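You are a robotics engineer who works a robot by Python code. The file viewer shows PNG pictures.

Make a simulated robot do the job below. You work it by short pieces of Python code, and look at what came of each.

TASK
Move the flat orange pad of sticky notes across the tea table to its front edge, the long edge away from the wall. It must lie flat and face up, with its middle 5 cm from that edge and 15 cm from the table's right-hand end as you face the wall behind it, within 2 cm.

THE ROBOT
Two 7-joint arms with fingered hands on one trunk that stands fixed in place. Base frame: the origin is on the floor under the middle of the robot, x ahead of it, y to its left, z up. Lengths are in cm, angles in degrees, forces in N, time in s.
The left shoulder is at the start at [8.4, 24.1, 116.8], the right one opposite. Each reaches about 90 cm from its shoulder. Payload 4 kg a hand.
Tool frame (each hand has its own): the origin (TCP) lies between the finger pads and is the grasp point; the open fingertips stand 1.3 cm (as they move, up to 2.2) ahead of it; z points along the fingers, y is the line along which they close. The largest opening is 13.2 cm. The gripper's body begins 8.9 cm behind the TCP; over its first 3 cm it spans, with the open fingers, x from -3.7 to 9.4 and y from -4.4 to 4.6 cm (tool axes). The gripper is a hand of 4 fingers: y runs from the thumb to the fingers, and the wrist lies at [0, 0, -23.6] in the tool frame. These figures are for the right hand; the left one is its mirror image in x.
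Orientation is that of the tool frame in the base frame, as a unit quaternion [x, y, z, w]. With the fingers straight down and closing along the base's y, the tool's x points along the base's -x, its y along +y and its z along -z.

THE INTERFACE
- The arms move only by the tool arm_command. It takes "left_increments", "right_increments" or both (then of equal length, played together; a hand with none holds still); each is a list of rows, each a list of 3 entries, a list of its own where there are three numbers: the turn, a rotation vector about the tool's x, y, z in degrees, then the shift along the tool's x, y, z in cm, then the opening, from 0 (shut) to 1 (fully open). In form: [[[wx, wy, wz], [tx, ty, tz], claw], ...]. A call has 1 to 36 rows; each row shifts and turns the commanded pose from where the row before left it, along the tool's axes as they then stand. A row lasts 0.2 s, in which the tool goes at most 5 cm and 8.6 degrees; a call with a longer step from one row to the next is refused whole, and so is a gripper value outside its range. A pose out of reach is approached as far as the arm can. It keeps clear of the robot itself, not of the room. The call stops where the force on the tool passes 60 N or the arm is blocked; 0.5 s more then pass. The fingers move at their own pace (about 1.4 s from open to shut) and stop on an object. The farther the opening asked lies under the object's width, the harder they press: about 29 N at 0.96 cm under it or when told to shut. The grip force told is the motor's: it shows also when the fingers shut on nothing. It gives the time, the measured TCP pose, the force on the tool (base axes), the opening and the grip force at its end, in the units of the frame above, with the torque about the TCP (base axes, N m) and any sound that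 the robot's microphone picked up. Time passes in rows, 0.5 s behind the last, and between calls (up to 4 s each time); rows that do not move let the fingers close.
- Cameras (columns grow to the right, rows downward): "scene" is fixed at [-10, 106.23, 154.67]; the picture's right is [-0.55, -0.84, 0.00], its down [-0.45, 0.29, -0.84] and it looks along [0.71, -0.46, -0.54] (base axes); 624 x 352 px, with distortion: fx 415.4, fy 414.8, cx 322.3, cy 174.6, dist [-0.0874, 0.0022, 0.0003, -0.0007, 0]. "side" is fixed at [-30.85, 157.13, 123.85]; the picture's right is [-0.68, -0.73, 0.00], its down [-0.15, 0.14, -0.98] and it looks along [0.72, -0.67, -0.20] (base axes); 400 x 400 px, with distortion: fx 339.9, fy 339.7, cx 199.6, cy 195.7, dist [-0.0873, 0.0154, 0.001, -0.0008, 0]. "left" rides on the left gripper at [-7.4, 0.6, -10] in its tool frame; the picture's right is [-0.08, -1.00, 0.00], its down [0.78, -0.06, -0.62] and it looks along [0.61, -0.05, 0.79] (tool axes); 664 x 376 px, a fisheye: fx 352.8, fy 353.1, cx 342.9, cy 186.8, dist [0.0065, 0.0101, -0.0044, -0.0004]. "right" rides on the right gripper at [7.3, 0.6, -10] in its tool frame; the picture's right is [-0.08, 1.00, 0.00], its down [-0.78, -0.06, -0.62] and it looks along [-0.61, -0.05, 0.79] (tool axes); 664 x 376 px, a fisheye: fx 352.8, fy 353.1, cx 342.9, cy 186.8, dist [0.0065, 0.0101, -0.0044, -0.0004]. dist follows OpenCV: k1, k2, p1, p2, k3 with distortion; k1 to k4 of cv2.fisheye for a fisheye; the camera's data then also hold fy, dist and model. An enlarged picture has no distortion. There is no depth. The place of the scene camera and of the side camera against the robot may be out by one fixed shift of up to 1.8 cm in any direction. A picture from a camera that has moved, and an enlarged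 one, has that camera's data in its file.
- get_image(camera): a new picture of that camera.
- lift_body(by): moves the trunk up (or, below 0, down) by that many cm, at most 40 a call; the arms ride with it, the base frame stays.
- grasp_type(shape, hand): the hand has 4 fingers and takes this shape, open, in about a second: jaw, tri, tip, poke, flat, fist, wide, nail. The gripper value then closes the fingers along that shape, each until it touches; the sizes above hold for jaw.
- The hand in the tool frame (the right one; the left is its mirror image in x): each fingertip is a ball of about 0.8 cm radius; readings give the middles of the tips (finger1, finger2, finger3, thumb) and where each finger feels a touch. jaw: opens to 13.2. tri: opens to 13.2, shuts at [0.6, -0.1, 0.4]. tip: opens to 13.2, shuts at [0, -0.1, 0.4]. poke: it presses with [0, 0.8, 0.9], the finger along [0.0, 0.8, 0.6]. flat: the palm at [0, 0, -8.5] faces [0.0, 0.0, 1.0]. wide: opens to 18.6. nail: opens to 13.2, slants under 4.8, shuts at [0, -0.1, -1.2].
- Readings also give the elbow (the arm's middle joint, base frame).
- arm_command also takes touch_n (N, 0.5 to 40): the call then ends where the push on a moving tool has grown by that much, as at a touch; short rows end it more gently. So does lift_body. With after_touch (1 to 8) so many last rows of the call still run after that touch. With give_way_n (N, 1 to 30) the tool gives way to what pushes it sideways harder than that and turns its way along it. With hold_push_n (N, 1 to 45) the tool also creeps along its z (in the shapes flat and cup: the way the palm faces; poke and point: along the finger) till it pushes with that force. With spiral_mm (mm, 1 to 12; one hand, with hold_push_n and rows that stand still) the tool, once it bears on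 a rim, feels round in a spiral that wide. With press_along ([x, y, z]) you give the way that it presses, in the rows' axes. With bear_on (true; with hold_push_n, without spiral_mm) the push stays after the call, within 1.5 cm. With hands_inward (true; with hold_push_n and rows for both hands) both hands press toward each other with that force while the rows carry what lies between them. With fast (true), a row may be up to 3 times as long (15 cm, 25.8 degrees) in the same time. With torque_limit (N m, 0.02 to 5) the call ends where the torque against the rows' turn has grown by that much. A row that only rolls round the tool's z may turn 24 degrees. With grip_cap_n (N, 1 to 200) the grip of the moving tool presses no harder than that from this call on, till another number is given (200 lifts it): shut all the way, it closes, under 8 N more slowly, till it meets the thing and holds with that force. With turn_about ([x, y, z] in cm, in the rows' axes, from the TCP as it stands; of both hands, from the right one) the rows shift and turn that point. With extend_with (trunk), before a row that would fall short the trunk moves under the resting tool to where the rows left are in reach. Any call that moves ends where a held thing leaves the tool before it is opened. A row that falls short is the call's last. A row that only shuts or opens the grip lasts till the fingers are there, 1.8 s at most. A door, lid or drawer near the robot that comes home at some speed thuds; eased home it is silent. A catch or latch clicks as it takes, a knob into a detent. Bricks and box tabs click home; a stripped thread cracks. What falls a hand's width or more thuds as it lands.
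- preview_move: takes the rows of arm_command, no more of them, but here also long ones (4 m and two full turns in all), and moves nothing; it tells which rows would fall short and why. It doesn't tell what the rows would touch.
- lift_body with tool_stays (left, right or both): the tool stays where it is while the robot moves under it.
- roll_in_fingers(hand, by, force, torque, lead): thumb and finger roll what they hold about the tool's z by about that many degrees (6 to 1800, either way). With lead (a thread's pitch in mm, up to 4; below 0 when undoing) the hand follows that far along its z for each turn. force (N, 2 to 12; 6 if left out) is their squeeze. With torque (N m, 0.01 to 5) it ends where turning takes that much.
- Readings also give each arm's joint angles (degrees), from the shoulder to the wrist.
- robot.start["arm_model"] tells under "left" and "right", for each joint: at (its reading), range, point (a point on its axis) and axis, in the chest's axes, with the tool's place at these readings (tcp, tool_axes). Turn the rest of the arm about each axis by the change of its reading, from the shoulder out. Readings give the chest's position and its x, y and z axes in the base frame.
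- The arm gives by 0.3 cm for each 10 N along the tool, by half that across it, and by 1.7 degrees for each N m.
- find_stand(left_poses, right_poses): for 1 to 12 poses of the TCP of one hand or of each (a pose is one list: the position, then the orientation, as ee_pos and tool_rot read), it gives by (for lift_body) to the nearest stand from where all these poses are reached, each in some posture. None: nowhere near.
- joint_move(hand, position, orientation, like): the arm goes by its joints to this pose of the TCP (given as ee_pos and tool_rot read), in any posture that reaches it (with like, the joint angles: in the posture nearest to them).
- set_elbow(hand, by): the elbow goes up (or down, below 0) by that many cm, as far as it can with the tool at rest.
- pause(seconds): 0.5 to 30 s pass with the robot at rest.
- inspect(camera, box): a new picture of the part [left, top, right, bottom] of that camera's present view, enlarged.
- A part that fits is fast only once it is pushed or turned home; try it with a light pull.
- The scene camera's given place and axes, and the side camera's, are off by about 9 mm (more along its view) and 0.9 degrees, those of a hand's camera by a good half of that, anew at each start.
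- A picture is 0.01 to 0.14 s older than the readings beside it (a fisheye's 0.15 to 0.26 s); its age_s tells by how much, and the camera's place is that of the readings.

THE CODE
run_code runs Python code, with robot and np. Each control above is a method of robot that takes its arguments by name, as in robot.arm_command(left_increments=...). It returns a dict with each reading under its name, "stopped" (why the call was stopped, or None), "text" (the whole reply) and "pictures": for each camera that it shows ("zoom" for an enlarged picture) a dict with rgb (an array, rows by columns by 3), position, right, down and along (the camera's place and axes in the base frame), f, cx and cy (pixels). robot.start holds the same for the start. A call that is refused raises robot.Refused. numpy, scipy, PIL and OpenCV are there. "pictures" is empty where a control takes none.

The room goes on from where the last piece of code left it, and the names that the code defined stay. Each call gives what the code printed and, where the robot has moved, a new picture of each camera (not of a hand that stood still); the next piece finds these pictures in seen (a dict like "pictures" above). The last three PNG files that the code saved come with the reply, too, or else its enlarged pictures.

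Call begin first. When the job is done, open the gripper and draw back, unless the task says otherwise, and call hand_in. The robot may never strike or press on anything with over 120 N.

Request:
begin()

```text
The code runs in /workdir/runs/start0.
time: 0.0
left_ee_pos: [41.92, 28.78, 100.91]
left_tool_rot: [0.0, 1.0, 0.0, 0.0]
left_wrist_force: [0.0, 0.0, -0.1]
left_wrist_torque: [-0.01, -0.01, 0.02]
left_finger_gap: 13.16
left_grip_force: 0.2
left_shape: jaw
left_fingertips: [[-2.31, 7.33, 0.54], [0.01, 7.37, 0.51], [2.3, 7.4, 0.48], [0.01, -7.59, 0.37]]
left_joint angles: [169.4, -5.5, -12.2, 127.7, 15.2, -36.3, 67.6]
left_elbow: [22.16, 21.21, 148.39]
right_ee_pos: [57.67, -9.08, 103.9]
right_tool_rot: [0.0, 1.0, 0.0, 0.0]
right_wrist_force: [0.4, -0.2, -0.4]
right_wrist_torque: [-0.01, 0.02, -0.01]
right_finger_gap: 13.18
right_grip_force: 0.1
right_shape: jaw
right_fingertips: [[2.24, 7.43, 0.5], [-0.11, 7.39, 0.54], [-2.24, 7.41, 0.51], [0.0, -7.52, 0.43]]
right_joint angles: [148.2, -0.6, 25.1, 85.6, -17.9, -58.8, -60.3]
right_elbow: [32.27, -22.63, 141.59]
trunk travel left (down, up): [-18.2, 17.0]
chest position: [6.54, -0.02, 117.12]
chest axes: [[0.9911, 0.0, -0.1332], [0.0, 1.0, 0.0], [0.1332, 0.0, 0.9911]]
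at 0 s; pictures: scene, right, left, side
```

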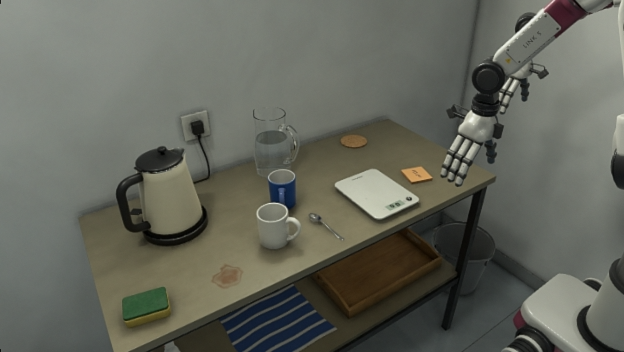

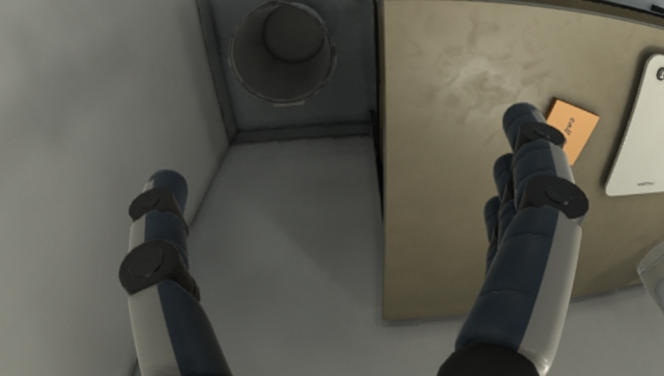

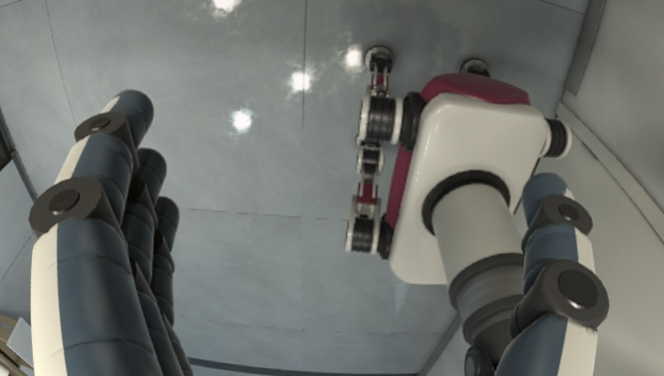

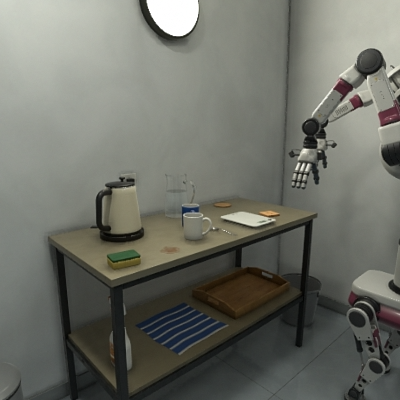

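```python
import numpy as np, cv2
from PIL import Image
st=robot.start
print({k:v for k,v in st.items() if k not in('pictures','text')})
for k,p in st['pictures'].items():
    print(k,{a:b for a,b in p.items() if a!='rgb'})
r=robot.inspect(camera='scene',box=[320,100,520,240])
print(r['text'])
print({a:b for a,b in r['pictures']['zoom'].items() if a!='rgb'}, r['pictures']['zoom']['rgb'].shape)
z1=r['pictures']['zoom']
r=robot.inspect(camera='right',box=[464,0,664,200])
z2=r['pictures']['zoom']
```

```text
{'stopped': None, 'time': 0.0, 'left_ee_pos': [41.92, 28.78, 100.91], 'left_tool_rot': [0.0, 1.0, 0.0, 0.0], 'left_wrist_force': [0.0, 0.0, -0.1], 'left_wrist_torque': [-0.01, -0.01, 0.02], 'left_finger_gap': 13.16, 'left_grip_force': 0.2, 'left_shape': 'jaw', 'left_fingertips': [[-2.31, 7.33, 0.54], [0.01, 7.37, 0.51], [2.3, 7.4, 0.48], [0.01, -7.59, 0.37]], 'left_joint angles': [169.4, -5.5, -12.2, 127.7, 15.2, -36.3, 67.6], 'left_elbow': [22.16, 21.21, 148.39], 'right_ee_pos': [57.67, -9.08, 103.9], 'right_tool_rot': [0.0, 1.0, 0.0, 0.0], 'right_wrist_force': [0.4, -0.2, -0.4], 'right_wrist_torque': [-0.01, 0.02, -0.01], 'right_finger_gap': 13.18, 'right_grip_force': 0.1, 'right_shape': 'jaw', 'right_fingertips': [[2.24, 7.43, 0.5], [-0.11, 7.39, 0.54], [-2.24, 7.41, 0.51], [0.0, -7.52, 0.43]], 'right_joint angles': [148.2, -0.6, 25.1, 85.6, -17.9, -58.8, -60.3], 'right_elbow': [32.27, -22.63, 141.59], 'trunk travel left (down, up)': [-18.2, 17.0], 'chest position': [6.54, -0.02, 117.12], 'chest axes': [[0.9911, 0.0, -0.1332], [0.0, 1.0, 0.0], [0.1332, 0.0, 0.9911]], 'arm_model': {'left': {'at': [169.36, -5.51, -12.21, 127.74, 15.23, -36.32, 67.65], 'range': [[-66.0, 170.0], [-23.0, 147.0], [-147.0, 147.0], [2.0, 144.0], [-164.0, 164.0], [-115.0, 115.0], [-172.0, 172.0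]], 'point': [[2.0, 17.02, 0.0], [2.0, 24.12, 0.0], [3.89, 23.13, 10.07], [11.24, 21.46, 33.09], [20.07, 23.91, 27.78], [34.08, 28.76, 12.15], [34.81, 28.76, 6.7]], 'axis': [[0.0, -1.0, 0.0], [-0.9828, 0.0, 0.1846], [-0.1837, 0.0961, -0.9783], [-0.1905, 0.9729, 0.1313], [-0.6502, -0.2252, 0.7256], [0.377, -0.9248, 0.0507], [-0.1332, 0.0, 0.9911]], 'slides': [False, False, False, False, False, False, False], 'tcp': [37.22, 28.76, -11.27], 'tool_axes': [[-0.9911, 0.0, -0.1332], [0.0, 1.0, 0.0], [0.1332, 0.0, -0.9911]]}, 'right': {'at': [148.16, -0.58, 25.13, 85.55, -17.9, -58.83, -60.29], 'range': [[-66.0, 170.0], [-23.0, 147.0], [-147.0, 147.0], [2.0, 144.0], [-164.0, 164.0], [-115.0, 115.0], [-172.0, 172.0]], 'point': [[2.0, -17.02, 0.0], [2.0, -24.12, 0.0], [7.43, -24.01, 8.75], [22.44, -22.48, 27.69], [32.02, -18.25, 26.19], [49.37, -9.11, 17.27], [50.11, -9.11, 11.82]], 'axis': [[0.0, -1.0, 0.0], [0.8496, 0.0, -0.5275], [0.5275, 0.0101, 0.8495], [-0.3656, 0.9053, 0.2162], [0.8055, 0.4242, -0.4139], [0.4913, -0.8685, 0.0661], [0.1333, 0.0, -0.9911]], 'slides': [False, False, False, False, False, False, False], 'tcp': [52.52, -9.11, -6.15], 'tool_axes': [[-0.9911, 0.0, -0.1333], [-0.0001, 1.0, 0.0], [0.1333, 0.0, -0.9911]]}}}
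scene {'position': array([-10.  , 106.23, 154.67]), 'right': array([-0.5474, -0.8369,  0.    ]), 'down': array([-0.4483,  0.2932, -0.8444]), 'along': array([ 0.7067, -0.4622, -0.5357]), 'f': 415.4, 'cx': 322.3, 'cy': 174.6, 'fy': 414.8, 'dist': array([-0.0874,  0.0022,  0.0003, -0.0007,  0.    ]), 'model': 'radial', 'age_s': 0.082}
right {'position': array([ 50.4 ,  -8.56, 113.91]), 'right': array([0.0779, 0.997 , 0.0011]), 'down': array([ 0.7848, -0.062 ,  0.6166]), 'along': array([ 0.6149, -0.0472, -0.7872]), 'f': 352.8, 'cx': 342.9, 'cy': 186.8, 'fy': 353.1, 'dist': array([ 0.0065,  0.0101, -0.0044, -0.0004]), 'model': 'fisheye', 'age_s': 0.241}
left {'position': array([ 49.32,  29.3 , 110.88]), 'right': array([ 7.850e-02, -9.969e-01,  4.000e-04]), 'down': array([-0.7852, -0.0615,  0.6161]), 'along': array([-0.6143, -0.0487, -0.7876]), 'f': 352.8, 'cx': 342.9, 'cy': 186.8, 'fy': 353.1, 'dist': array([ 0.0065,  0.0101, -0.0044, -0.0004]), 'model': 'fisheye', 'age_s': 0.236}
side {'position': array([-30.85, 157.13, 123.85]), 'right': array([-0.6795, -0.7337,  0.    ]), 'down': array([-0.1464,  0.1356, -0.9799]), 'along': array([ 0.719 , -0.6658, -0.1995]), 'f': 339.9, 'cx': 199.6, 'cy': 195.7, 'fy': 339.7, 'dist': array([-0.0873,  0.0154,  0.001 , -0.0008,  0.    ]), 'model': 'radial', 'age_s': 0.082}
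2.44 times; it has an f, cx and cy of its own
{'position': array([-10.  , 106.23, 154.67]), 'right': array([-0.5474, -0.8369,  0.    ]), 'down': array([-0.4483,  0.2932, -0.8444]), 'along': array([ 0.7067, -0.4622, -0.5357]), 'f': 1012.8, 'cx': 67.6, 'cy': 186.6, 'age_s': 0.082} (350, 624, 3)
at 0 s; pictures: 002_zoom.png, 003_zoom.png
```

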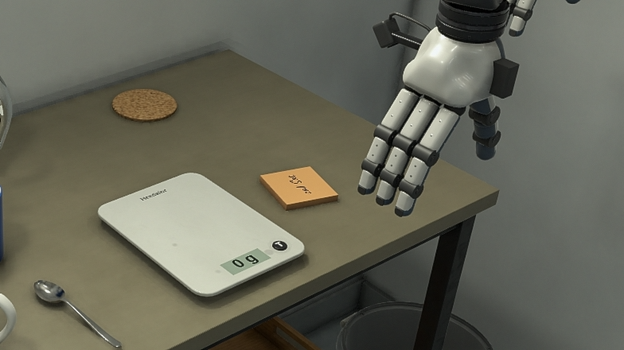

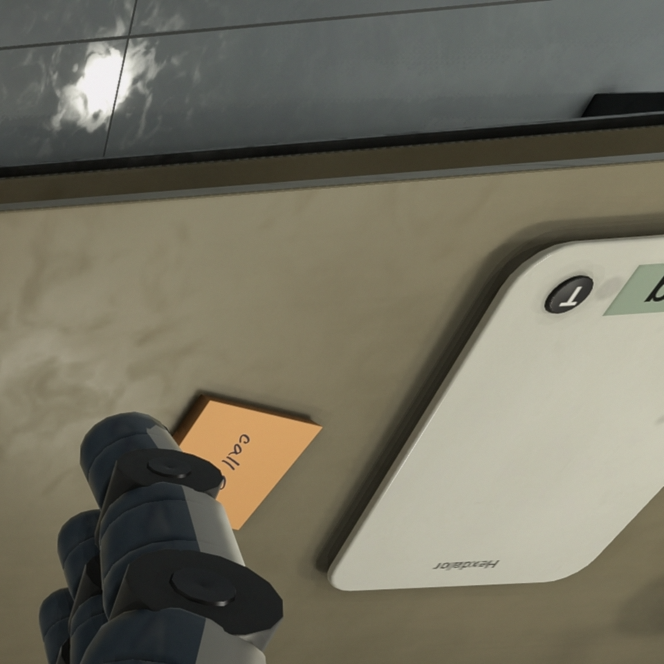

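```python
from scipy.spatial.transform import Rotation as Rot
def ray(p,u,v):
    fy=p.get('fy',p['f'])
    K=np.array([[p['f'],0,p['cx']],[0,fy,p['cy']],[0,0,1.]])
    pt=np.array([[[u,v]]],float)
    m=p.get('model')
    if m=='fisheye': x,y=cv2.fisheye.undistortPoints(pt,K,np.array(p['dist'],float))[0,0]
    elif m=='radial': x,y=cv2.undistortPoints(pt,K,np.array(p['dist'],float))[0,0]
    else: x,y=(u-p['cx'])/p['f'],(v-p['cy'])/fy
    d=x*np.array(p['right'])+y*np.array(p['down'])+np.array(p['along'])
    return np.array(p['position'],float),d/np.linalg.norm(d)
def onz(p,u,v,z):
    o,d=ray(p,u,v); return o+d*(z-o[2])/d[2]
def tri(*obs):
    A=np.zeros((3,3));b=np.zeros(3);rs=[]
    for p,u,v in obs:
        o,d=ray(p,u,v);M=np.eye(3)-np.outer(d,d);A+=M;b+=M@o;rs.append((o,M))
    X=np.linalg.solve(A,b)
    return X.round(2),[round(float(np.linalg.norm(M@(X-o))),2) for o,M in rs]
def proj(p,X):
    X=np.array(X,float)-np.array(p['position'])
    c=np.array([X@p['right'],X@p['down'],X@p['along']])
    fy=p.get('fy',p['f']);K=np.array([[p['f'],0,p['cx']],[0,fy,p['cy']],[0,0,1.]])
    m=p.get('model')
    if m=='fisheye': return cv2.fisheye.projectPoints(c.reshape(1,1,3),np.zeros(3),np.zeros(3),K,np.array(p['dist'],float))[0][0,0]
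    if m=='radial': return cv2.projectPoints(c.reshape(1,1,3),np.zeros(3),np.zeros(3),K,np.array(p['dist'],float))[0][0,0]
    return np.array([p['f']*c[0]/c[2]+p['cx'],fy*c[1]/c[2]+p['cy']])
S=st['pictures']
print('pad corner FL',tri((z1,286,205),(z2,323,426)))
print('pad corner FR',tri((z1,338,195),(z2,210,400)))
print('pad corner BL',tri((z1,259,175),(z2,237,529)))
print('table back right',tri((z1,229,50),(S['right'],384,320)))
print('table front right',tri((z1,498,190),(S['side'],318,212)))
for z in (74,75,76):
    print(z,onz(z1,498,190,z),onz(z1,229,50,z),onz(z2,0,211,z),onz(z2,660,162,z),onz(S['right'],385,10,z),onz(S['right'],384,320,z))
```

```text
pad corner FL (array([67.41, 21.38, 81.37]), [0.13, 0.13])
pad corner FR (array([65.19, 14.13, 81.56]), [0.13, 0.13])
pad corner BL (array([74.72, 19.33, 81.35]), [0.06, 0.06])
table back right (array([109.34,  -5.4 ,  80.21]), [0.36, 0.36])
table front right (array([55.14, -8.06, 79.43]), [0.86, 0.86])
74 [ 60.78904613 -16.13261814  74.        ] [120.03391532 -15.23292166  74.        ] [56.19445923  3.36563282 74.        ] [56.67516514 39.49770191 74.        ] [57.29831953 -4.40433192 74.        ] [119.3693804  -4.8360946  74.       ]
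75 [ 59.91153223 -14.61578886  75.        ] [118.42199125 -13.72724518  75.        ] [56.04927108  3.06681967 75.        ] [56.51793224 38.29355002 75.        ] [57.12547264 -4.5084579  75.        ] [117.64125762  -4.92940218  75.        ]
76 [ 59.03401833 -13.09895958  76.        ] [116.81006717 -12.2215687   76.        ] [55.90408292  2.76800652 76.        ] [56.36069933 37.08939813 76.        ] [56.95262574 -4.61258389 76.        ] [115.91313483  -5.02270975  76.        ]
at 0 s; pictures: none, as the robot has not moved
```

```python
cur={'left':(np.array(st['left_ee_pos']),Rot.from_quat(st['left_tool_rot'])),'right':(np.array(st['right_ee_pos']),Rot.from_quat(st['right_tool_rot']))}
DOWN=Rot.from_quat([0,1,0,0])
def ori(yaw=0,pitch=0): return Rot.from_euler('z',yaw,degrees=True)*Rot.from_euler('y',pitch,degrees=True)*DOWN
def upd(r):
    for h in('left','right'):
        if h+'_ee_pos' in r: cur[h]=(np.array(r[h+'_ee_pos']),Rot.from_quat(r[h+'_tool_rot']))
    return r
def rows_to(h,pos,R=None,claw=1,step=3,ang=6,start=None,n=None):
    p0,R0=start or cur[h]; R=R0 if R is None else R; pos=np.array(pos,float)
    rv=(R0.inv()*R).as_rotvec()
    n=n or max(1,int(np.ceil(max(np.linalg.norm(pos-p0)/step,np.degrees(np.linalg.norm(rv))/ang))))
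    out=[];Rc=R0
    for i in range(n):
        out.append([np.degrees(rv/n).tolist(),Rc.inv().apply((pos-p0)/n).tolist(),claw])
        Rc=Rc*Rot.from_rotvec(rv/n)
    return out
for h in('left','right'):
  for yaw in (0,-15,75,-105,90,-90):
    poses=[[70,17,81.5]+ori(yaw).as_quat().tolist(),[60.5,10,81.5]+ori(yaw).as_quat().tolist(),[70,17,90]+ori(yaw).as_quat().tolist()]
    try:
        r=robot.find_stand(**{h+'_poses':poses}); print(h,yaw,r['text'])
    except Exception as e: print(h,yaw,e)
print(robot.preview_move(left_increments=rows_to('left',[70,17,95],ori(0),n=4))['text'])
print(robot.preview_move(right_increments=rows_to('right',[60,5,100],ori(0),n=4))['text'])
```

```text
left 0 by: -10.0
left -15 by: -10.0
left 75 by: -10.0
left -105 by: -10.0
left 90 by: -10.0
left -90 by: -10.0
right 0 by: None
right -15 by: None
right 75 by: None
right -105 by: None
right 90 by: None
right -90 by: None
every row is in reach
left fingertips at the last pose, as now bent (base frame): [[72.2, 24.4, 94.5], [69.9, 24.4, 94.5], [67.6, 24.4, 94.5], [69.9, 9.4, 94.6]]
every row is in reach
right fingertips at the last pose, as now bent (base frame): [[57.7, 12.4, 99.5], [60.0, 12.4, 99.5], [62.3, 12.4, 99.5], [60.0, -2.5, 99.6]]
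at 0 s; pictures: scene, side
```

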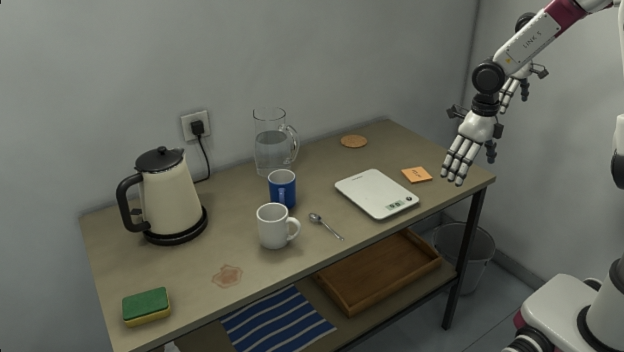

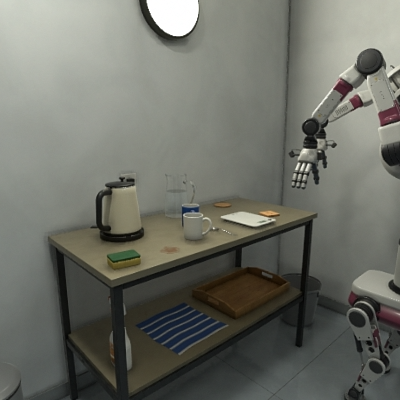

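```python
def go(h,pos,R=None,claw=1,step=3,ang=6,**kw):
    rows=rows_to(h,pos,R,claw,step,ang)
    r=upd(robot.arm_command(**{h+'_increments':rows},**kw))
    print(h,'stopped:',r['stopped'],r[h+'_ee_pos'],r[h+'_tool_rot'],'F',r[h+'_wrist_force'],'gap',r[h+'_finger_gap'],'grip',r[h+'_grip_force'])
    return r
r=go('right',[52,-2,102],ori(20,0))
print(r['text'])
A=robot.get_image(camera='right')['pictures']['right']
```

```text
right stopped: None [51.94, -2.14, 101.88] [-0.173, 0.985, 0.0, -0.001] F [0.0, 0.3, 0.9] gap 13.18 grip 0.0
time: 1.3
left_ee_pos: [41.93, 28.76, 100.91]
left_tool_rot: [0.0, 1.0, 0.0, 0.0]
left_wrist_force: [-0.7, -0.2, 0.1]
left_wrist_torque: [0.0, -0.01, 0.02]
left_finger_gap: 13.16
left_grip_force: 0.1
left_shape: jaw
left_fingertips: [[-2.31, 7.33, 0.54], [0.01, 7.37, 0.51], [2.3, 7.4, 0.48], [0.01, -7.59, 0.37]]
left_joint angles: [169.4, -5.5, -12.2, 127.7, 15.2, -36.3, 67.6]
left_elbow: [22.16, 21.21, 148.39]
right_ee_pos: [51.94, -2.14, 101.88]
right_tool_rot: [-0.173, 0.985, 0.0, -0.001]
right_wrist_force: [0.0, 0.3, 0.9]
right_wrist_torque: [0.02, 0.0, -0.02]
right_finger_gap: 13.18
right_grip_force: 0.0
right_shape: jaw
right_fingertips: [[2.24, 7.43, 0.5], [-0.11, 7.39, 0.54], [-2.24, 7.41, 0.51], [0.0, -7.52, 0.43]]
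right_joint angles: [149.8, -4.6, 33.8, 93.5, -21.1, -53.8, -67.1]
right_elbow: [31.4, -19.34, 141.96]
right joints allow a turn about the tool's z of: [60.0, -130.0]
trunk travel left (down, up): [-18.2, 17.0]
chest position: [6.55, -0.04, 117.12]
chest axes: [[0.9911, 0.0001, -0.1333], [0.0, 1.0, 0.0002], [0.1333, -0.0002, 0.9911]]
at 1 s; pictures: scene, right, side
```

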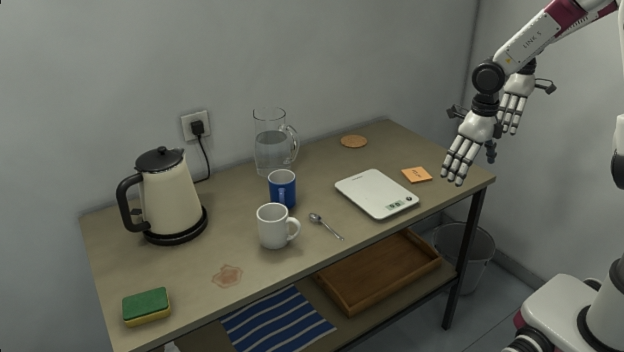

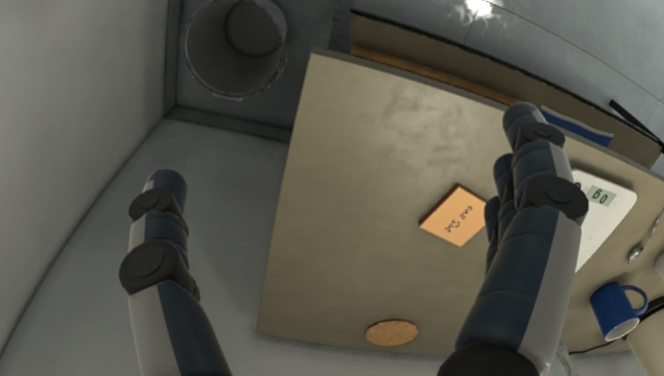

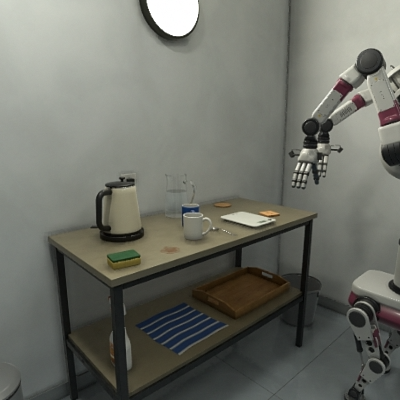

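```python
Ap=robot.inspect(camera='right',box=[400,160,510,270])['pictures']['zoom']
Ac=robot.inspect(camera='right',box=[270,20,510,260])['pictures']['zoom']
Sp=robot.inspect(camera='scene',box=[390,145,500,207])['pictures']['zoom']
for p in(Ap,Ac,Sp): print({a:b for a,b in p.items() if a!='rgb'},p['rgb'].shape)
```

```text
{'position': array([ 44.98,  -4.01, 112.07]), 'right': array([-0.2687,  0.9632, -0.0015]), 'down': array([0.7585, 0.2126, 0.616 ]), 'along': array([ 0.5936,  0.1644, -0.7877]), 'f': 1853.1, 'cx': -303.2, 'cy': 167.5, 'age_s': 0.235} (664, 664, 3)
{'position': array([ 44.98,  -4.01, 112.07]), 'right': array([-0.2687,  0.9632, -0.0015]), 'down': array([0.7585, 0.2126, 0.616 ]), 'along': array([ 0.5936,  0.1644, -0.7877]), 'f': 848.3, 'cx': 192.0, 'cy': 470.7, 'age_s': 0.235} (664, 664, 3)
{'position': array([-10.  , 106.23, 154.67]), 'right': array([-0.5474, -0.8369,  0.    ]), 'down': array([-0.4483,  0.2932, -0.8444]), 'along': array([ 0.7067, -0.4622, -0.5357]), 'f': 2291.2, 'cx': -374.4, 'cy': 167.4, 'age_s': 0.076} (350, 624, 3)
at 1 s; pictures: 022_zoom.png, 023_zoom.png, 024_zoom.png
```

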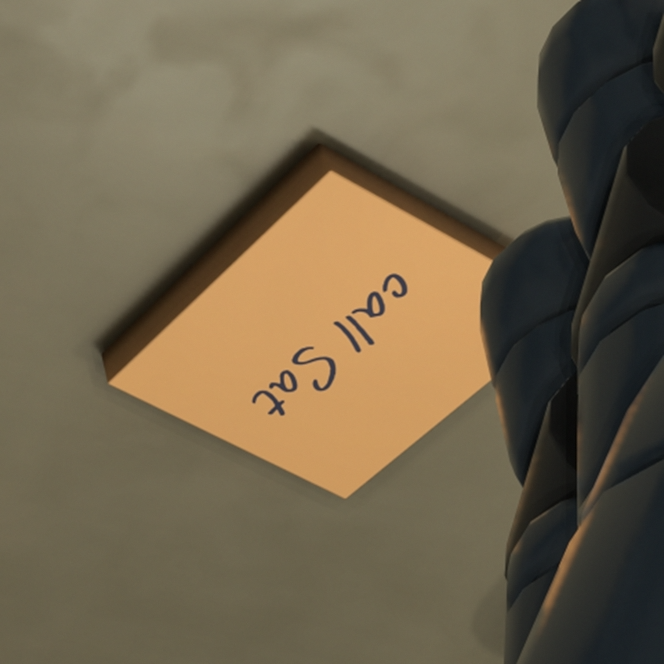

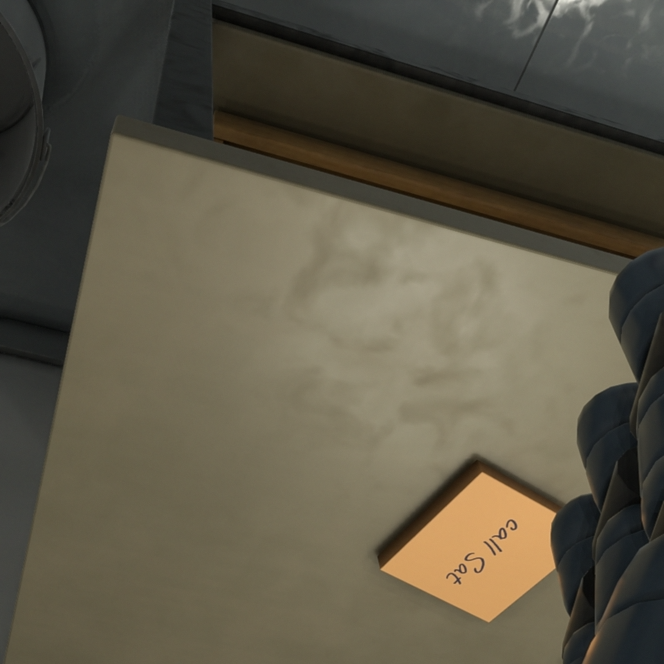

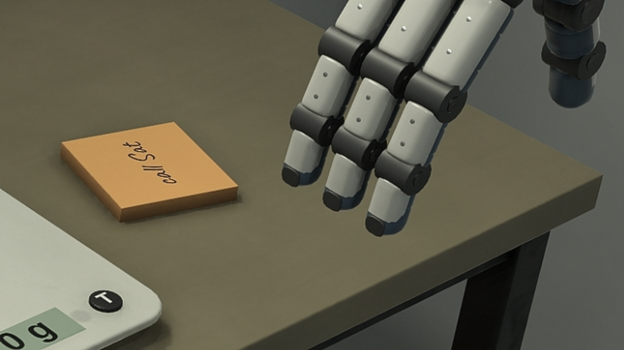

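```python
print('FR top',tri((Ap,332,170),(Sp,238,186)),tri((Ap,332,170),(z2,210,400)))
print('FR bot',tri((Ap,321,145),(Sp,237,198)))
print('BR top',tri((Ap,108,381),(Sp,174,122)))
print('BL top',tri((Ap,346,499),(Sp,61,142)),tri((Ap,346,499),(z2,237,529)))
print('FL top',tri((z2,323,426),(Sp,121,209)))
print('table corner',tri((Ac,113,133),(Sp,602,175)))
print('table back',tri((A,257,331),(z1,229,50)),tri((A,257,331),(S['right'],384,320)))
for z in(80,80.5,81):
    print(z,[onz(Ac,*q,z).round(2) for q in[(113,133),(620,273),(8,660)]],onz(A,257,331,z).round(2),onz(z2,0,211,z).round(2),onz(z2,660,162,z).round(2))
for z in(81,81.5,82):
    c=[onz(Ap,*q,z) for q in[(332,170),(108,381),(346,499)]]
    print(z,np.round(c,2),np.linalg.norm(c[0]-c[1]),np.linalg.norm(c[2]-c[1]),(c[0]+c[2])/2)
```

```text
FR top (array([64.27, 14.9 , 82.11]), [0.14, 0.14]) (array([68.45, 19.02, 75.06]), [0.21, 0.21])
FR bot (array([64.23, 14.87, 81.29]), [0.13, 0.13])
BR top (array([71.34, 12.97, 82.08]), [0.28, 0.28])
BL top (array([73.56, 20.15, 81.94]), [0.26, 0.26]) (array([80.17, 25.76, 74.23]), [0.29, 0.29])
FL top (array([67.37, 21.34, 81.4 ]), [0.16, 0.16])
table corner (array([54.04, -4.37, 81.86]), [0.2, 0.2])
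table back (array([107.49,  -3.79,  80.78]), [0.86, 0.86]) (array([132.9 ,  -3.85,  66.44]), [0.35, 0.35])
80 [array([54.81, -4.32, 80.  ]), array([54.66, 16.66, 80.  ]), array([85.5 , -3.87, 80.  ])] [107.13  -3.71  80.  ] [55.32  1.57 80.  ] [55.73 32.27 80.  ]
80.5 [array([54.66, -4.31, 80.5 ]), array([54.51, 16.34, 80.5 ]), array([84.87, -3.87, 80.5 ])] [106.16  -3.71  80.5 ] [55.25  1.42 80.5 ] [55.65 31.67 80.5 ]
81 [array([54.51, -4.31, 81.  ]), array([54.36, 16.02, 81.  ]), array([84.24, -3.87, 81.  ])] [105.19  -3.72  81.  ] [55.18  1.27 81.  ] [55.57 31.07 81.  ]
81 [[64.81 15.52 81.  ]
 [71.9  13.44 81.  ]
 [74.09 20.73 81.  ]] 7.3930785070839375 7.612745588426165 [69.44728052 18.12286466 81.        ]
81.5 [[64.49 15.2  81.5 ]
 [71.47 13.15 81.5 ]
 [73.62 20.33 81.5 ]] 7.274103957565384 7.490236003803918 [69.05353606 17.76668724 81.5       ]
82 [[64.17 14.89 82.  ]
 [71.04 12.87 82.  ]
 [73.15 19.93 82.  ]] 7.155129408046816 7.367726419181676 [68.65979161 17.41050982 82.        ]
at 1 s; pictures: none, as the robot has not moved
```

```python
r=go('right',[45,-16,106],ori(40,0))
robot.pause(seconds=0.5)
B=robot.get_image(camera='right')['pictures']['right']
print(robot.preview_move(left_increments=rows_to('left',[66,15,102],ori(0),n=4))['text'])
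```

```text
right stopped: None [45.12, -15.96, 106.13] [-0.345, 0.939, 0.0, 0.002] F [0.7, 1.3, -0.6] gap 13.18 grip 0.1
every row is in reach
left fingertips at the last pose, as now bent (base frame): [[68.2, 22.4, 101.5], [65.9, 22.4, 101.5], [63.6, 22.4, 101.5], [65.9, 7.4, 101.6]]
at 4 s; pictures: scene, right, side
```

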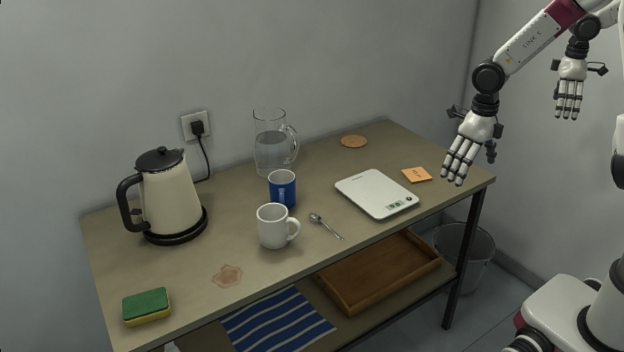

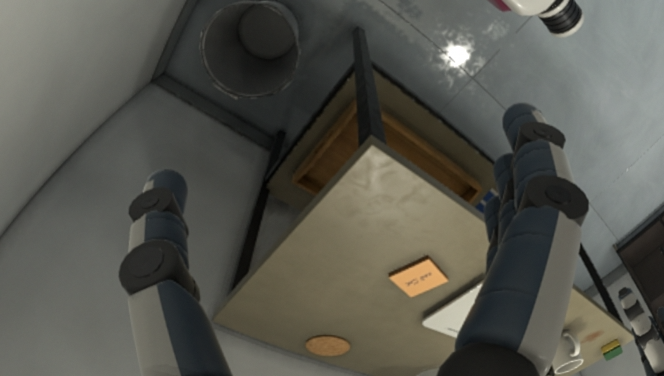

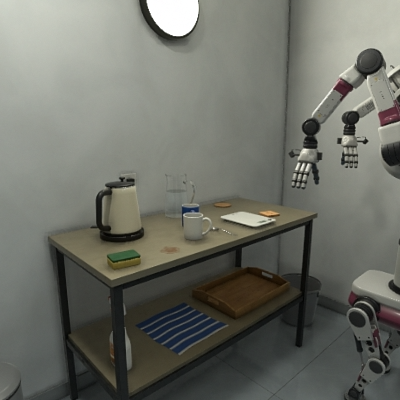

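```python
Bz=robot.inspect(camera='right',box=[300,125,490,315])['pictures']['zoom']
r=go('left',[69,12,103],ori(0,0))
robot.pause(seconds=0.5)
L1=robot.get_image(camera='left')['pictures']['left']
print(r['text'])
```

```text
left stopped: None [69.06, 12.01, 102.98] [0.0, 1.0, 0.001, -0.001] F [-0.1, 0.5, -0.2] gap 13.16 grip 0.0
time: 6.2
left_ee_pos: [69.06, 12.01, 102.98]
left_tool_rot: [0.0, 1.0, 0.001, -0.001]
left_wrist_force: [-0.1, 0.5, -0.2]
left_wrist_torque: [0.0, 0.04, 0.03]
left_finger_gap: 13.16
left_grip_force: 0.0
left_shape: jaw
left_fingertips: [[-2.31, 7.33, 0.54], [0.01, 7.37, 0.51], [2.3, 7.4, 0.48], [0.01, -7.59, 0.37]]
left_joint angles: [130.9, -14.5, -4.9, 49.0, 12.4, -74.3, 96.1]
left_elbow: [37.78, 15.76, 132.35]
right_ee_pos: [45.09, -15.95, 106.16]
right_tool_rot: [-0.343, 0.939, -0.002, 0.001]
right_wrist_force: [-0.8, 0.4, 1.1]
right_wrist_torque: [0.0, 0.0, -0.02]
right_finger_gap: 13.18
right_grip_force: 0.0
right_shape: jaw
right_fingertips: [[2.24, 7.43, 0.5], [-0.11, 7.39, 0.54], [-2.24, 7.41, 0.51], [0.0, -7.52, 0.43]]
right_joint angles: [164.5, 17.9, 29.2, 117.1, -32.9, -54.4, -87.2]
right_elbow: [23.71, -32.82, 146.33]
left joints allow a turn about the tool's z of: [290.0, -30.0]
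trunk travel left (down, up): [-18.2, 17.0]
chest position: [6.55, -0.01, 117.1]
chest axes: [[0.991, 0.0, -0.1337], [0.0, 1.0, -0.0001], [0.1337, 0.0001, 0.991]]
at 7 s; pictures: scene, left, side, 030_zoom.png
```

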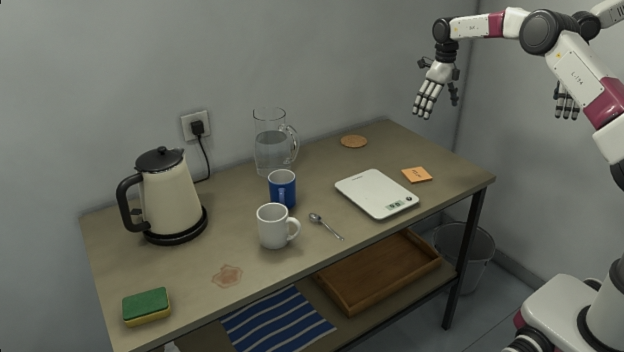

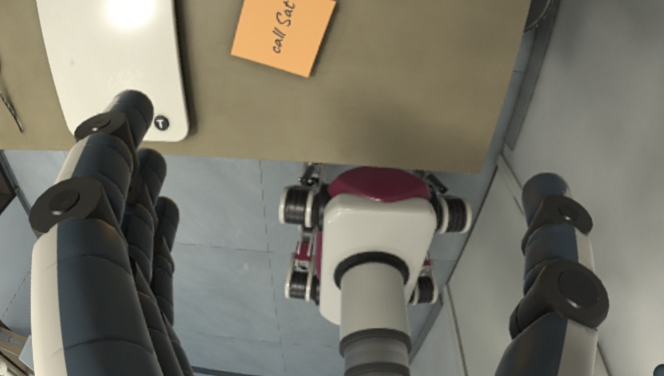

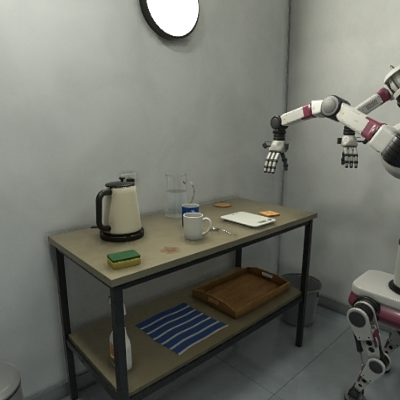

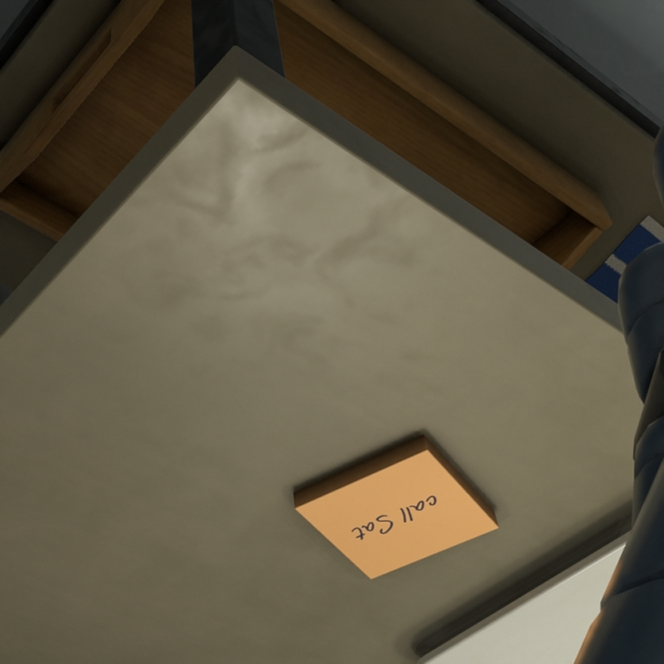

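```python
L1z=robot.inspect(camera='left',box=[200,0,520,200])['pictures']['zoom']
print({a:b for a,b in L1z.items() if a!='rgb'},L1z['rgb'].shape)
print('corner',tri((L1,480,173),(Bz,240,78)),tri((L1,480,173),(Ac,113,133)))
print('FR',tri((L1,309,77),(Bz,428,449)),tri((L1,309,77),(Ap,332,170)),tri((L1,309,77),(Sp,238,186)))
print('FL',tri((L1,231,54),(Bz,499,527)),tri((L1,231,54),(Sp,121,209)))
for z in (81,81.5,82):
    print(z,[onz(Bz,*q,z).round(2) for q in[(428,449),(295,508),(371,579),(499,527)]])
for z in (80,80.5,81):
    print(z,[onz(Bz,*q,z).round(2) for q in[(240,78),(620,332),(0,337)]])
    print(z,[onz(L1,*q,z).round(2) for q in[(480,173),(170,154),(530,0)]])
```

```text
{'position': array([ 76.27,  12.49, 113.04]), 'right': array([ 7.600e-02, -9.971e-01, -3.000e-04]), 'down': array([-0.7853, -0.06  ,  0.6163]), 'along': array([-0.6145, -0.0466, -0.7876]), 'f': 611.8, 'cx': 290.4, 'cy': 516.1, 'age_s': 0.241} (664, 664, 3)
corner (array([54.49, -5.1 , 81.12]), [0.21, 0.21]) (array([54.63, -4.69, 81.36]), [0.45, 0.45])
FR (array([64.61, 14.7 , 81.69]), [0.11, 0.11]) (array([64.44, 14.93, 81.67]), [0.17, 0.17]) (array([64.61, 14.72, 81.99]), [0.05, 0.05])
FL (array([66.79, 21.99, 81.68]), [0.24, 0.24]) (array([66.65, 22.07, 81.92]), [0.07, 0.07])
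81 [array([65.17, 15.29, 81.  ]), array([72.33, 13.12, 81.  ]), array([74.58, 20.38, 81.  ]), array([67.4 , 22.54, 81.  ])]
81.5 [array([64.8 , 14.79, 81.5 ]), array([71.86, 12.64, 81.5 ]), array([74.08, 19.8 , 81.5 ]), array([67.  , 21.93, 81.5 ])]
82 [array([64.43, 14.28, 82.  ]), array([71.39, 12.17, 82.  ]), array([73.57, 19.23, 82.  ]), array([66.6 , 21.32, 82.  ])]
80 [array([54.84, -4.45, 80.  ]), array([55.17, 17.56, 80.  ]), array([71.69, -4.67, 80.  ])]
80 [array([53.88, -5.88, 80.  ]), array([53.89, 31.61, 80.  ]), array([74.78, -5.8 , 80.  ])]
80.5 [array([54.62, -4.67, 80.5 ]), array([54.94, 17.04, 80.5 ]), array([71.24, -4.88, 80.5 ])]
80.5 [array([54.21, -5.6 , 80.5 ]), array([54.23, 31.32, 80.5 ]), array([74.8 , -5.52, 80.5 ])]
81 [array([54.4 , -4.89, 81.  ]), array([54.72, 16.51, 81.  ]), array([70.79, -5.1 , 81.  ])]
81 [array([54.55, -5.32, 81.  ]), array([54.57, 31.03, 81.  ]), array([74.82, -5.25, 81.  ])]
at 7 s; pictures: 035_zoom.png
```

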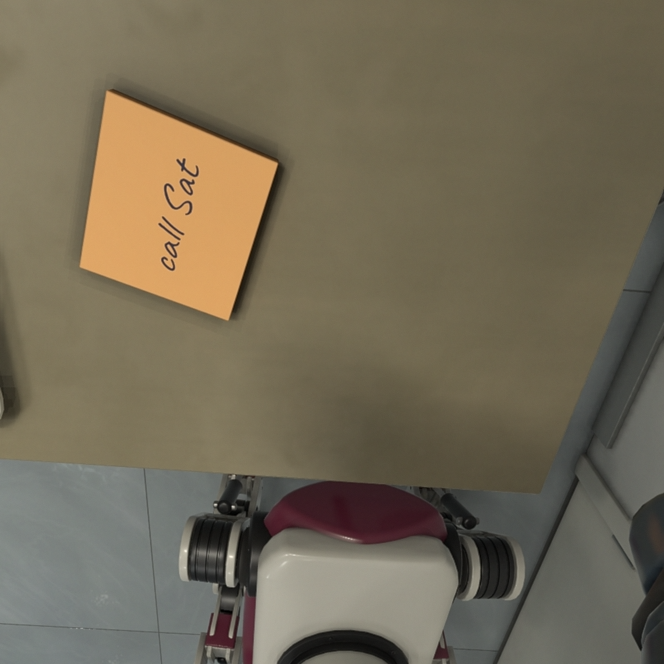

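```python
c=np.array([onz(L1z,*q,81.8) for q in[(229,320),(278,163),(107,91),(80,266)]]);print(c.round(2),c.mean(0),[np.linalg.norm(c[i]-c[i-1]).round(2) for i in range(4)])
print('yaw',np.degrees(np.arctan2(*(c[1]-c[0]+c[2]-c[3])[[1,0]])))
print('scale edge',[onz(L1,*q,82.5).round(1) for q in[(189,128),(176,30),(173,0)]])
r=upd(robot.lift_body(by=-10)); print(r['text'])
r=go('left',[69.3,17.3,90],ori(-16.3),claw=0.75)
r=go('left',[69.3,17.3,90],ori(-16.3),claw=0.75)
print(r['left_fingertips'])
print(robot.preview_move(left_increments=rows_to('left',[69.3,17.3,82],ori(-16.3),claw=.75,n=3))['text'])
```

```text
[[64.52 14.8  81.8 ]
 [71.82 12.72 81.8 ]
 [73.92 20.04 81.8 ]
 [66.66 22.13 81.8 ]] [69.23110132 17.42191994 81.8       ] [np.float64(7.64), np.float64(7.59), np.float64(7.62), np.float64(7.55)]
yaw -15.987116297737298
scale edge [array([58.9, 27.2, 82.5]), array([69.3, 27.2, 82.5]), array([72.2, 27.2, 82.5])]
time: 8.4
left_ee_pos: [68.88, 11.87, 93.29]
left_tool_rot: [0.0, 1.0, 0.0, 0.003]
left_wrist_force: [0.1, 0.4, -0.3]
left_wrist_torque: [0.01, 0.0, -0.02]
left_finger_gap: 13.16
left_grip_force: 0.1
left_shape: jaw
left_fingertips: [[-2.31, 7.33, 0.54], [0.01, 7.37, 0.51], [2.3, 7.4, 0.48], [0.01, -7.59, 0.37]]
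left_joint angles: [161.8, -11.5, 5.7, 75.5, 5.2, -61.5, 99.5]
left_elbow: [40.12, 17.34, 129.15]
right_ee_pos: [44.89, -16.02, 96.22]
right_tool_rot: [-0.344, 0.939, -0.001, 0.003]
right_wrist_force: [0.5, -0.9, -0.6]
right_wrist_torque: [-0.02, 0.0, 0.01]
right_finger_gap: 13.18
right_grip_force: 0.0
right_shape: jaw
right_fingertips: [[2.24, 7.43, 0.5], [-0.11, 7.39, 0.54], [-2.24, 7.41, 0.51], [0.0, -7.52, 0.43]]
right_joint angles: [169.6, 39.3, 54.8, 129.6, -53.9, -70.7, -59.5]
right_elbow: [32.14, -43.84, 128.63]
trunk travel left (down, up): [-8.2, 27.0]
chest position: [13.3, 0.06, 107.03]
chest axes: [[0.9159, -0.0001, -0.4015], [0.0, 1.0, -0.0002], [0.4015, 0.0002, 0.9159]]
left stopped: None [69.2, 17.41, 89.65] [0.144, 0.99, 0.001, -0.005] F [-0.4, 0.0, -0.7] gap 10.32 grip 15.4
left stopped: None [69.39, 17.27, 89.98] [0.139, 0.99, 0.0, 0.003] F [0.2, -0.7, -0.8] gap 9.66 grip 0.1
[[-2.32, 5.76, 0.52], [0.01, 5.74, 0.51], [2.37, 5.73, 0.51], [0.0, -5.75, 0.41]]
every row is in reach
left fingertips at the last pose, as now bent (base frame): [[73.1, 22.1, 81.5], [70.9, 22.7, 81.5], [68.7, 23.4, 81.5], [67.7, 11.7, 81.7]]
at 10 s; pictures: scene, right, left, side
```

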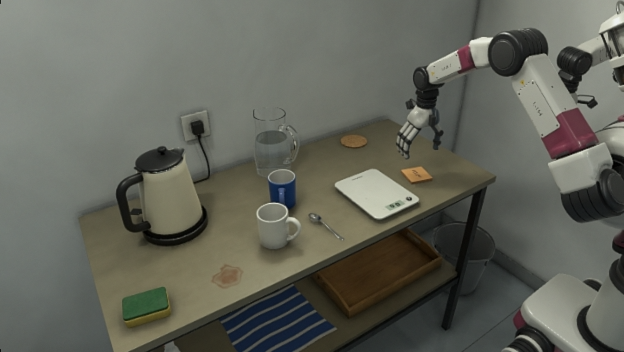

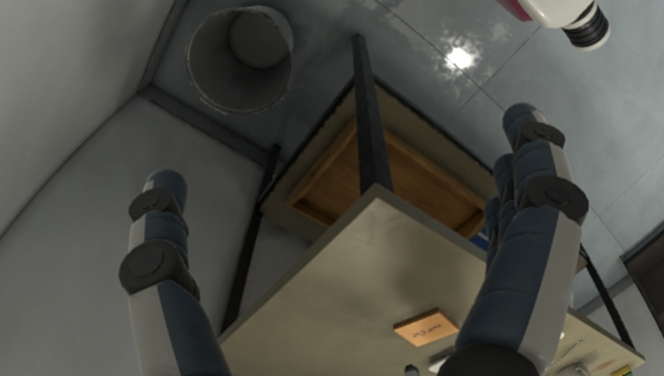

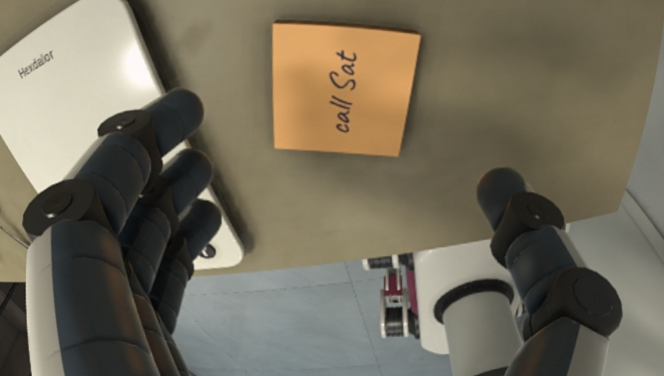

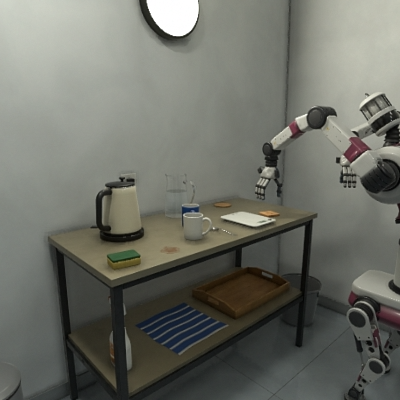

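```python
L2=robot.get_image(camera='left')['pictures']['left']
c=np.array([onz(L2,*q,81.8) for q in[(399,156),(421,35),(273,23),(275,148)]]);print(c.round(2),c.mean(0),[np.linalg.norm(c[i]-c[i-1]).round(2) for i in range(4)])
r=go('left',[69.25,17.4,84.5],ori(-16),claw=0.75,step=1.5)
z=robot.inspect(camera='scene',box=[380,125,470,195])
L3=robot.get_image(camera='left')['pictures']['left']
```

```text
[[64.6  14.78 81.8 ]
 [71.88 12.69 81.8 ]
 [74.01 20.04 81.8 ]
 [66.7  22.11 81.8 ]] [69.29696116 17.40630384 81.8       ] [np.float64(7.62), np.float64(7.58), np.float64(7.65), np.float64(7.6)]
left stopped: None [69.28, 17.42, 84.56] [0.138, 0.99, 0.0, -0.002] F [0.0, 0.4, -1.0] gap 9.7 grip 0.0
at 12 s; pictures: scene, left, side, 043_zoom.png
```

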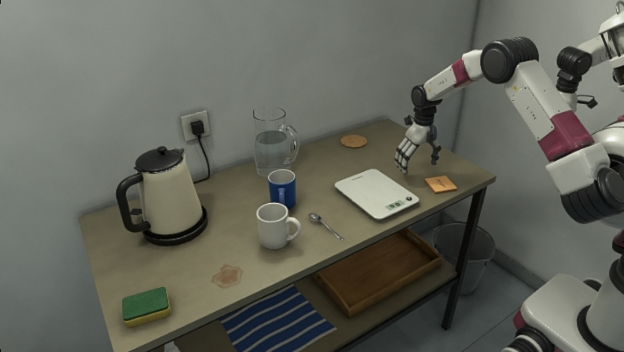

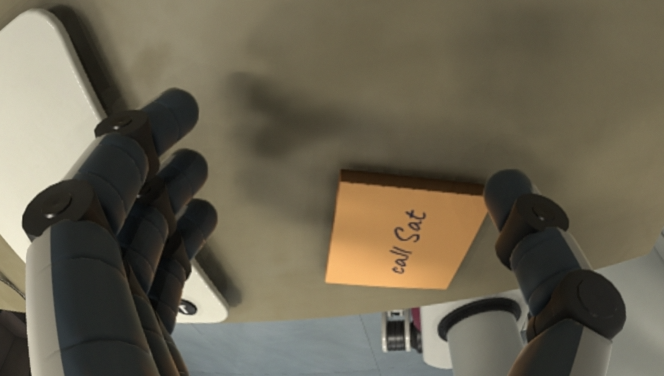

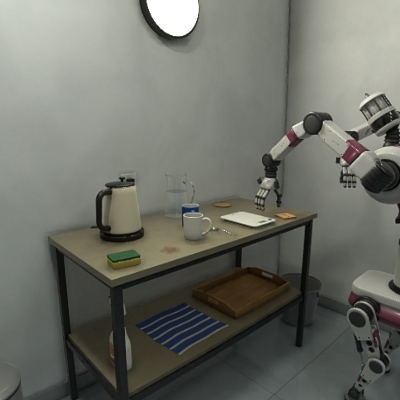

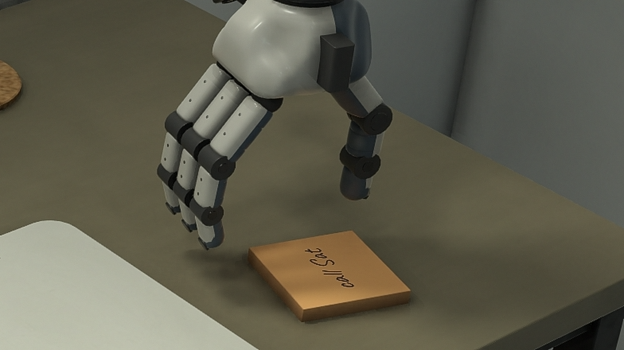

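```python
print(r['text'])
c=np.array([onz(L3,*q,81.8) for q in[(447,289),(489,196),(340,181),(325,282)]]);print(c.round(2),c.mean(0),[np.linalg.norm(c[i]-c[i-1]).round(2) for i in range(4)])
r=go('left',[69.25,15,92],ori(-16),claw=0.75,step=1.5)
r=robot.pause(seconds=3);print(r['text'])
L4=robot.get_image(camera='left')['pictures']['left']
z=robot.inspect(camera='scene',box=[380,135,500,215])
```

```text
time: 11.5
left_ee_pos: [69.28, 17.42, 84.56]
left_tool_rot: [0.138, 0.99, 0.0, -0.002]
left_wrist_force: [0.0, 0.4, -1.0]
left_wrist_torque: [0.01, -0.04, 0.0]
left_finger_gap: 9.7
left_grip_force: 0.0
left_shape: jaw
left_fingertips: [[-2.32, 5.76, 0.52], [0.01, 5.74, 0.51], [2.37, 5.73, 0.51], [0.06, -5.98, 0.38]]
left_joint angles: [154.3, -4.9, 5.2, 80.2, -1.0, -50.3, 81.9]
left_elbow: [43.34, 21.03, 126.32]
right_ee_pos: [45.08, -15.83, 96.08]
right_tool_rot: [-0.344, 0.939, 0.001, 0.001]
right_wrist_force: [0.2, -0.2, 0.5]
right_wrist_torque: [0.03, 0.01, 0.02]
right_finger_gap: 13.18
right_grip_force: 0.1
right_shape: jaw
right_fingertips: [[2.24, 7.43, 0.5], [-0.11, 7.39, 0.54], [-2.24, 7.41, 0.51], [0.0, -7.52, 0.43]]
right_joint angles: [169.5, 39.2, 54.7, 129.7, -53.8, -70.6, -59.5]
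right_elbow: [32.66, -43.91, 128.63]
left joints allow a turn about the tool's z of: [290.0, -70.0]
trunk travel left (down, up): [-8.2, 27.0]
chest position: [13.44, -0.09, 107.04]
chest axes: [[0.9151, 0.0, -0.4033], [0.0, 1.0, 0.0], [0.4033, 0.0, 0.9151]]
[[57.21 12.88 81.8 ]
 [64.69 10.77 81.8 ]
 [67.05 17.82 81.8 ]
 [59.77 20.25 81.8 ]] [62.18000809 15.4301337  81.8       ] [np.float64(7.81), np.float64(7.77), np.float64(7.43), np.float64(7.67)]
left stopped: None [69.2, 14.92, 92.06] [0.141, 0.99, -0.001, 0.002] F [0.5, -0.7, -0.5] gap 9.7 grip 0.2
time: 16.6
left_ee_pos: [69.17, 14.91, 92.11]
left_tool_rot: [0.141, 0.99, -0.001, 0.002]
left_wrist_force: [0.1, 0.3, -0.3]
left_mean force: [0.17, 0.01, 0.04]
left_wrist_torque: [-0.01, 0.01, -0.02]
left_finger_gap: 9.7
left_grip_force: 0.0
left_shape: jaw
left_fingertips: [[-2.32, 5.76, 0.52], [0.01, 5.74, 0.51], [2.37, 5.73, 0.51], [0.06, -5.98, 0.38]]
left_joint angles: [161.1, -6.9, 6.7, 77.3, 0.6, -59.2, 83.1]
left_elbow: [40.53, 19.85, 129.65]
right_ee_pos: [45.1, -15.83, 96.04]
right_tool_rot: [-0.344, 0.939, 0.001, 0.0]
right_wrist_force: [1.0, -0.3, 0.1]
right_mean force: [0.04, -0.01, 0.08]
right_wrist_torque: [0.02, 0.02, -0.01]
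right_finger_gap: 13.18
right_grip_force: 0.0
right_shape: jaw
right_fingertips: [[2.24, 7.43, 0.5], [-0.11, 7.39, 0.54], [-2.24, 7.41, 0.51], [0.0, -7.52, 0.43]]
right_joint angles: [169.5, 39.2, 54.7, 129.7, -53.8, -70.6, -59.5]
right_elbow: [32.59, -43.97, 128.68]
trunk travel left (down, up): [-8.2, 27.0]
chest position: [13.46, -0.09, 107.04]
chest axes: [[0.9149, 0.0, -0.4036], [0.0, 1.0, 0.0], [0.4036, 0.0, 0.9149]]
at 17 s; pictures: scene, left, side, 049_zoom.png
```

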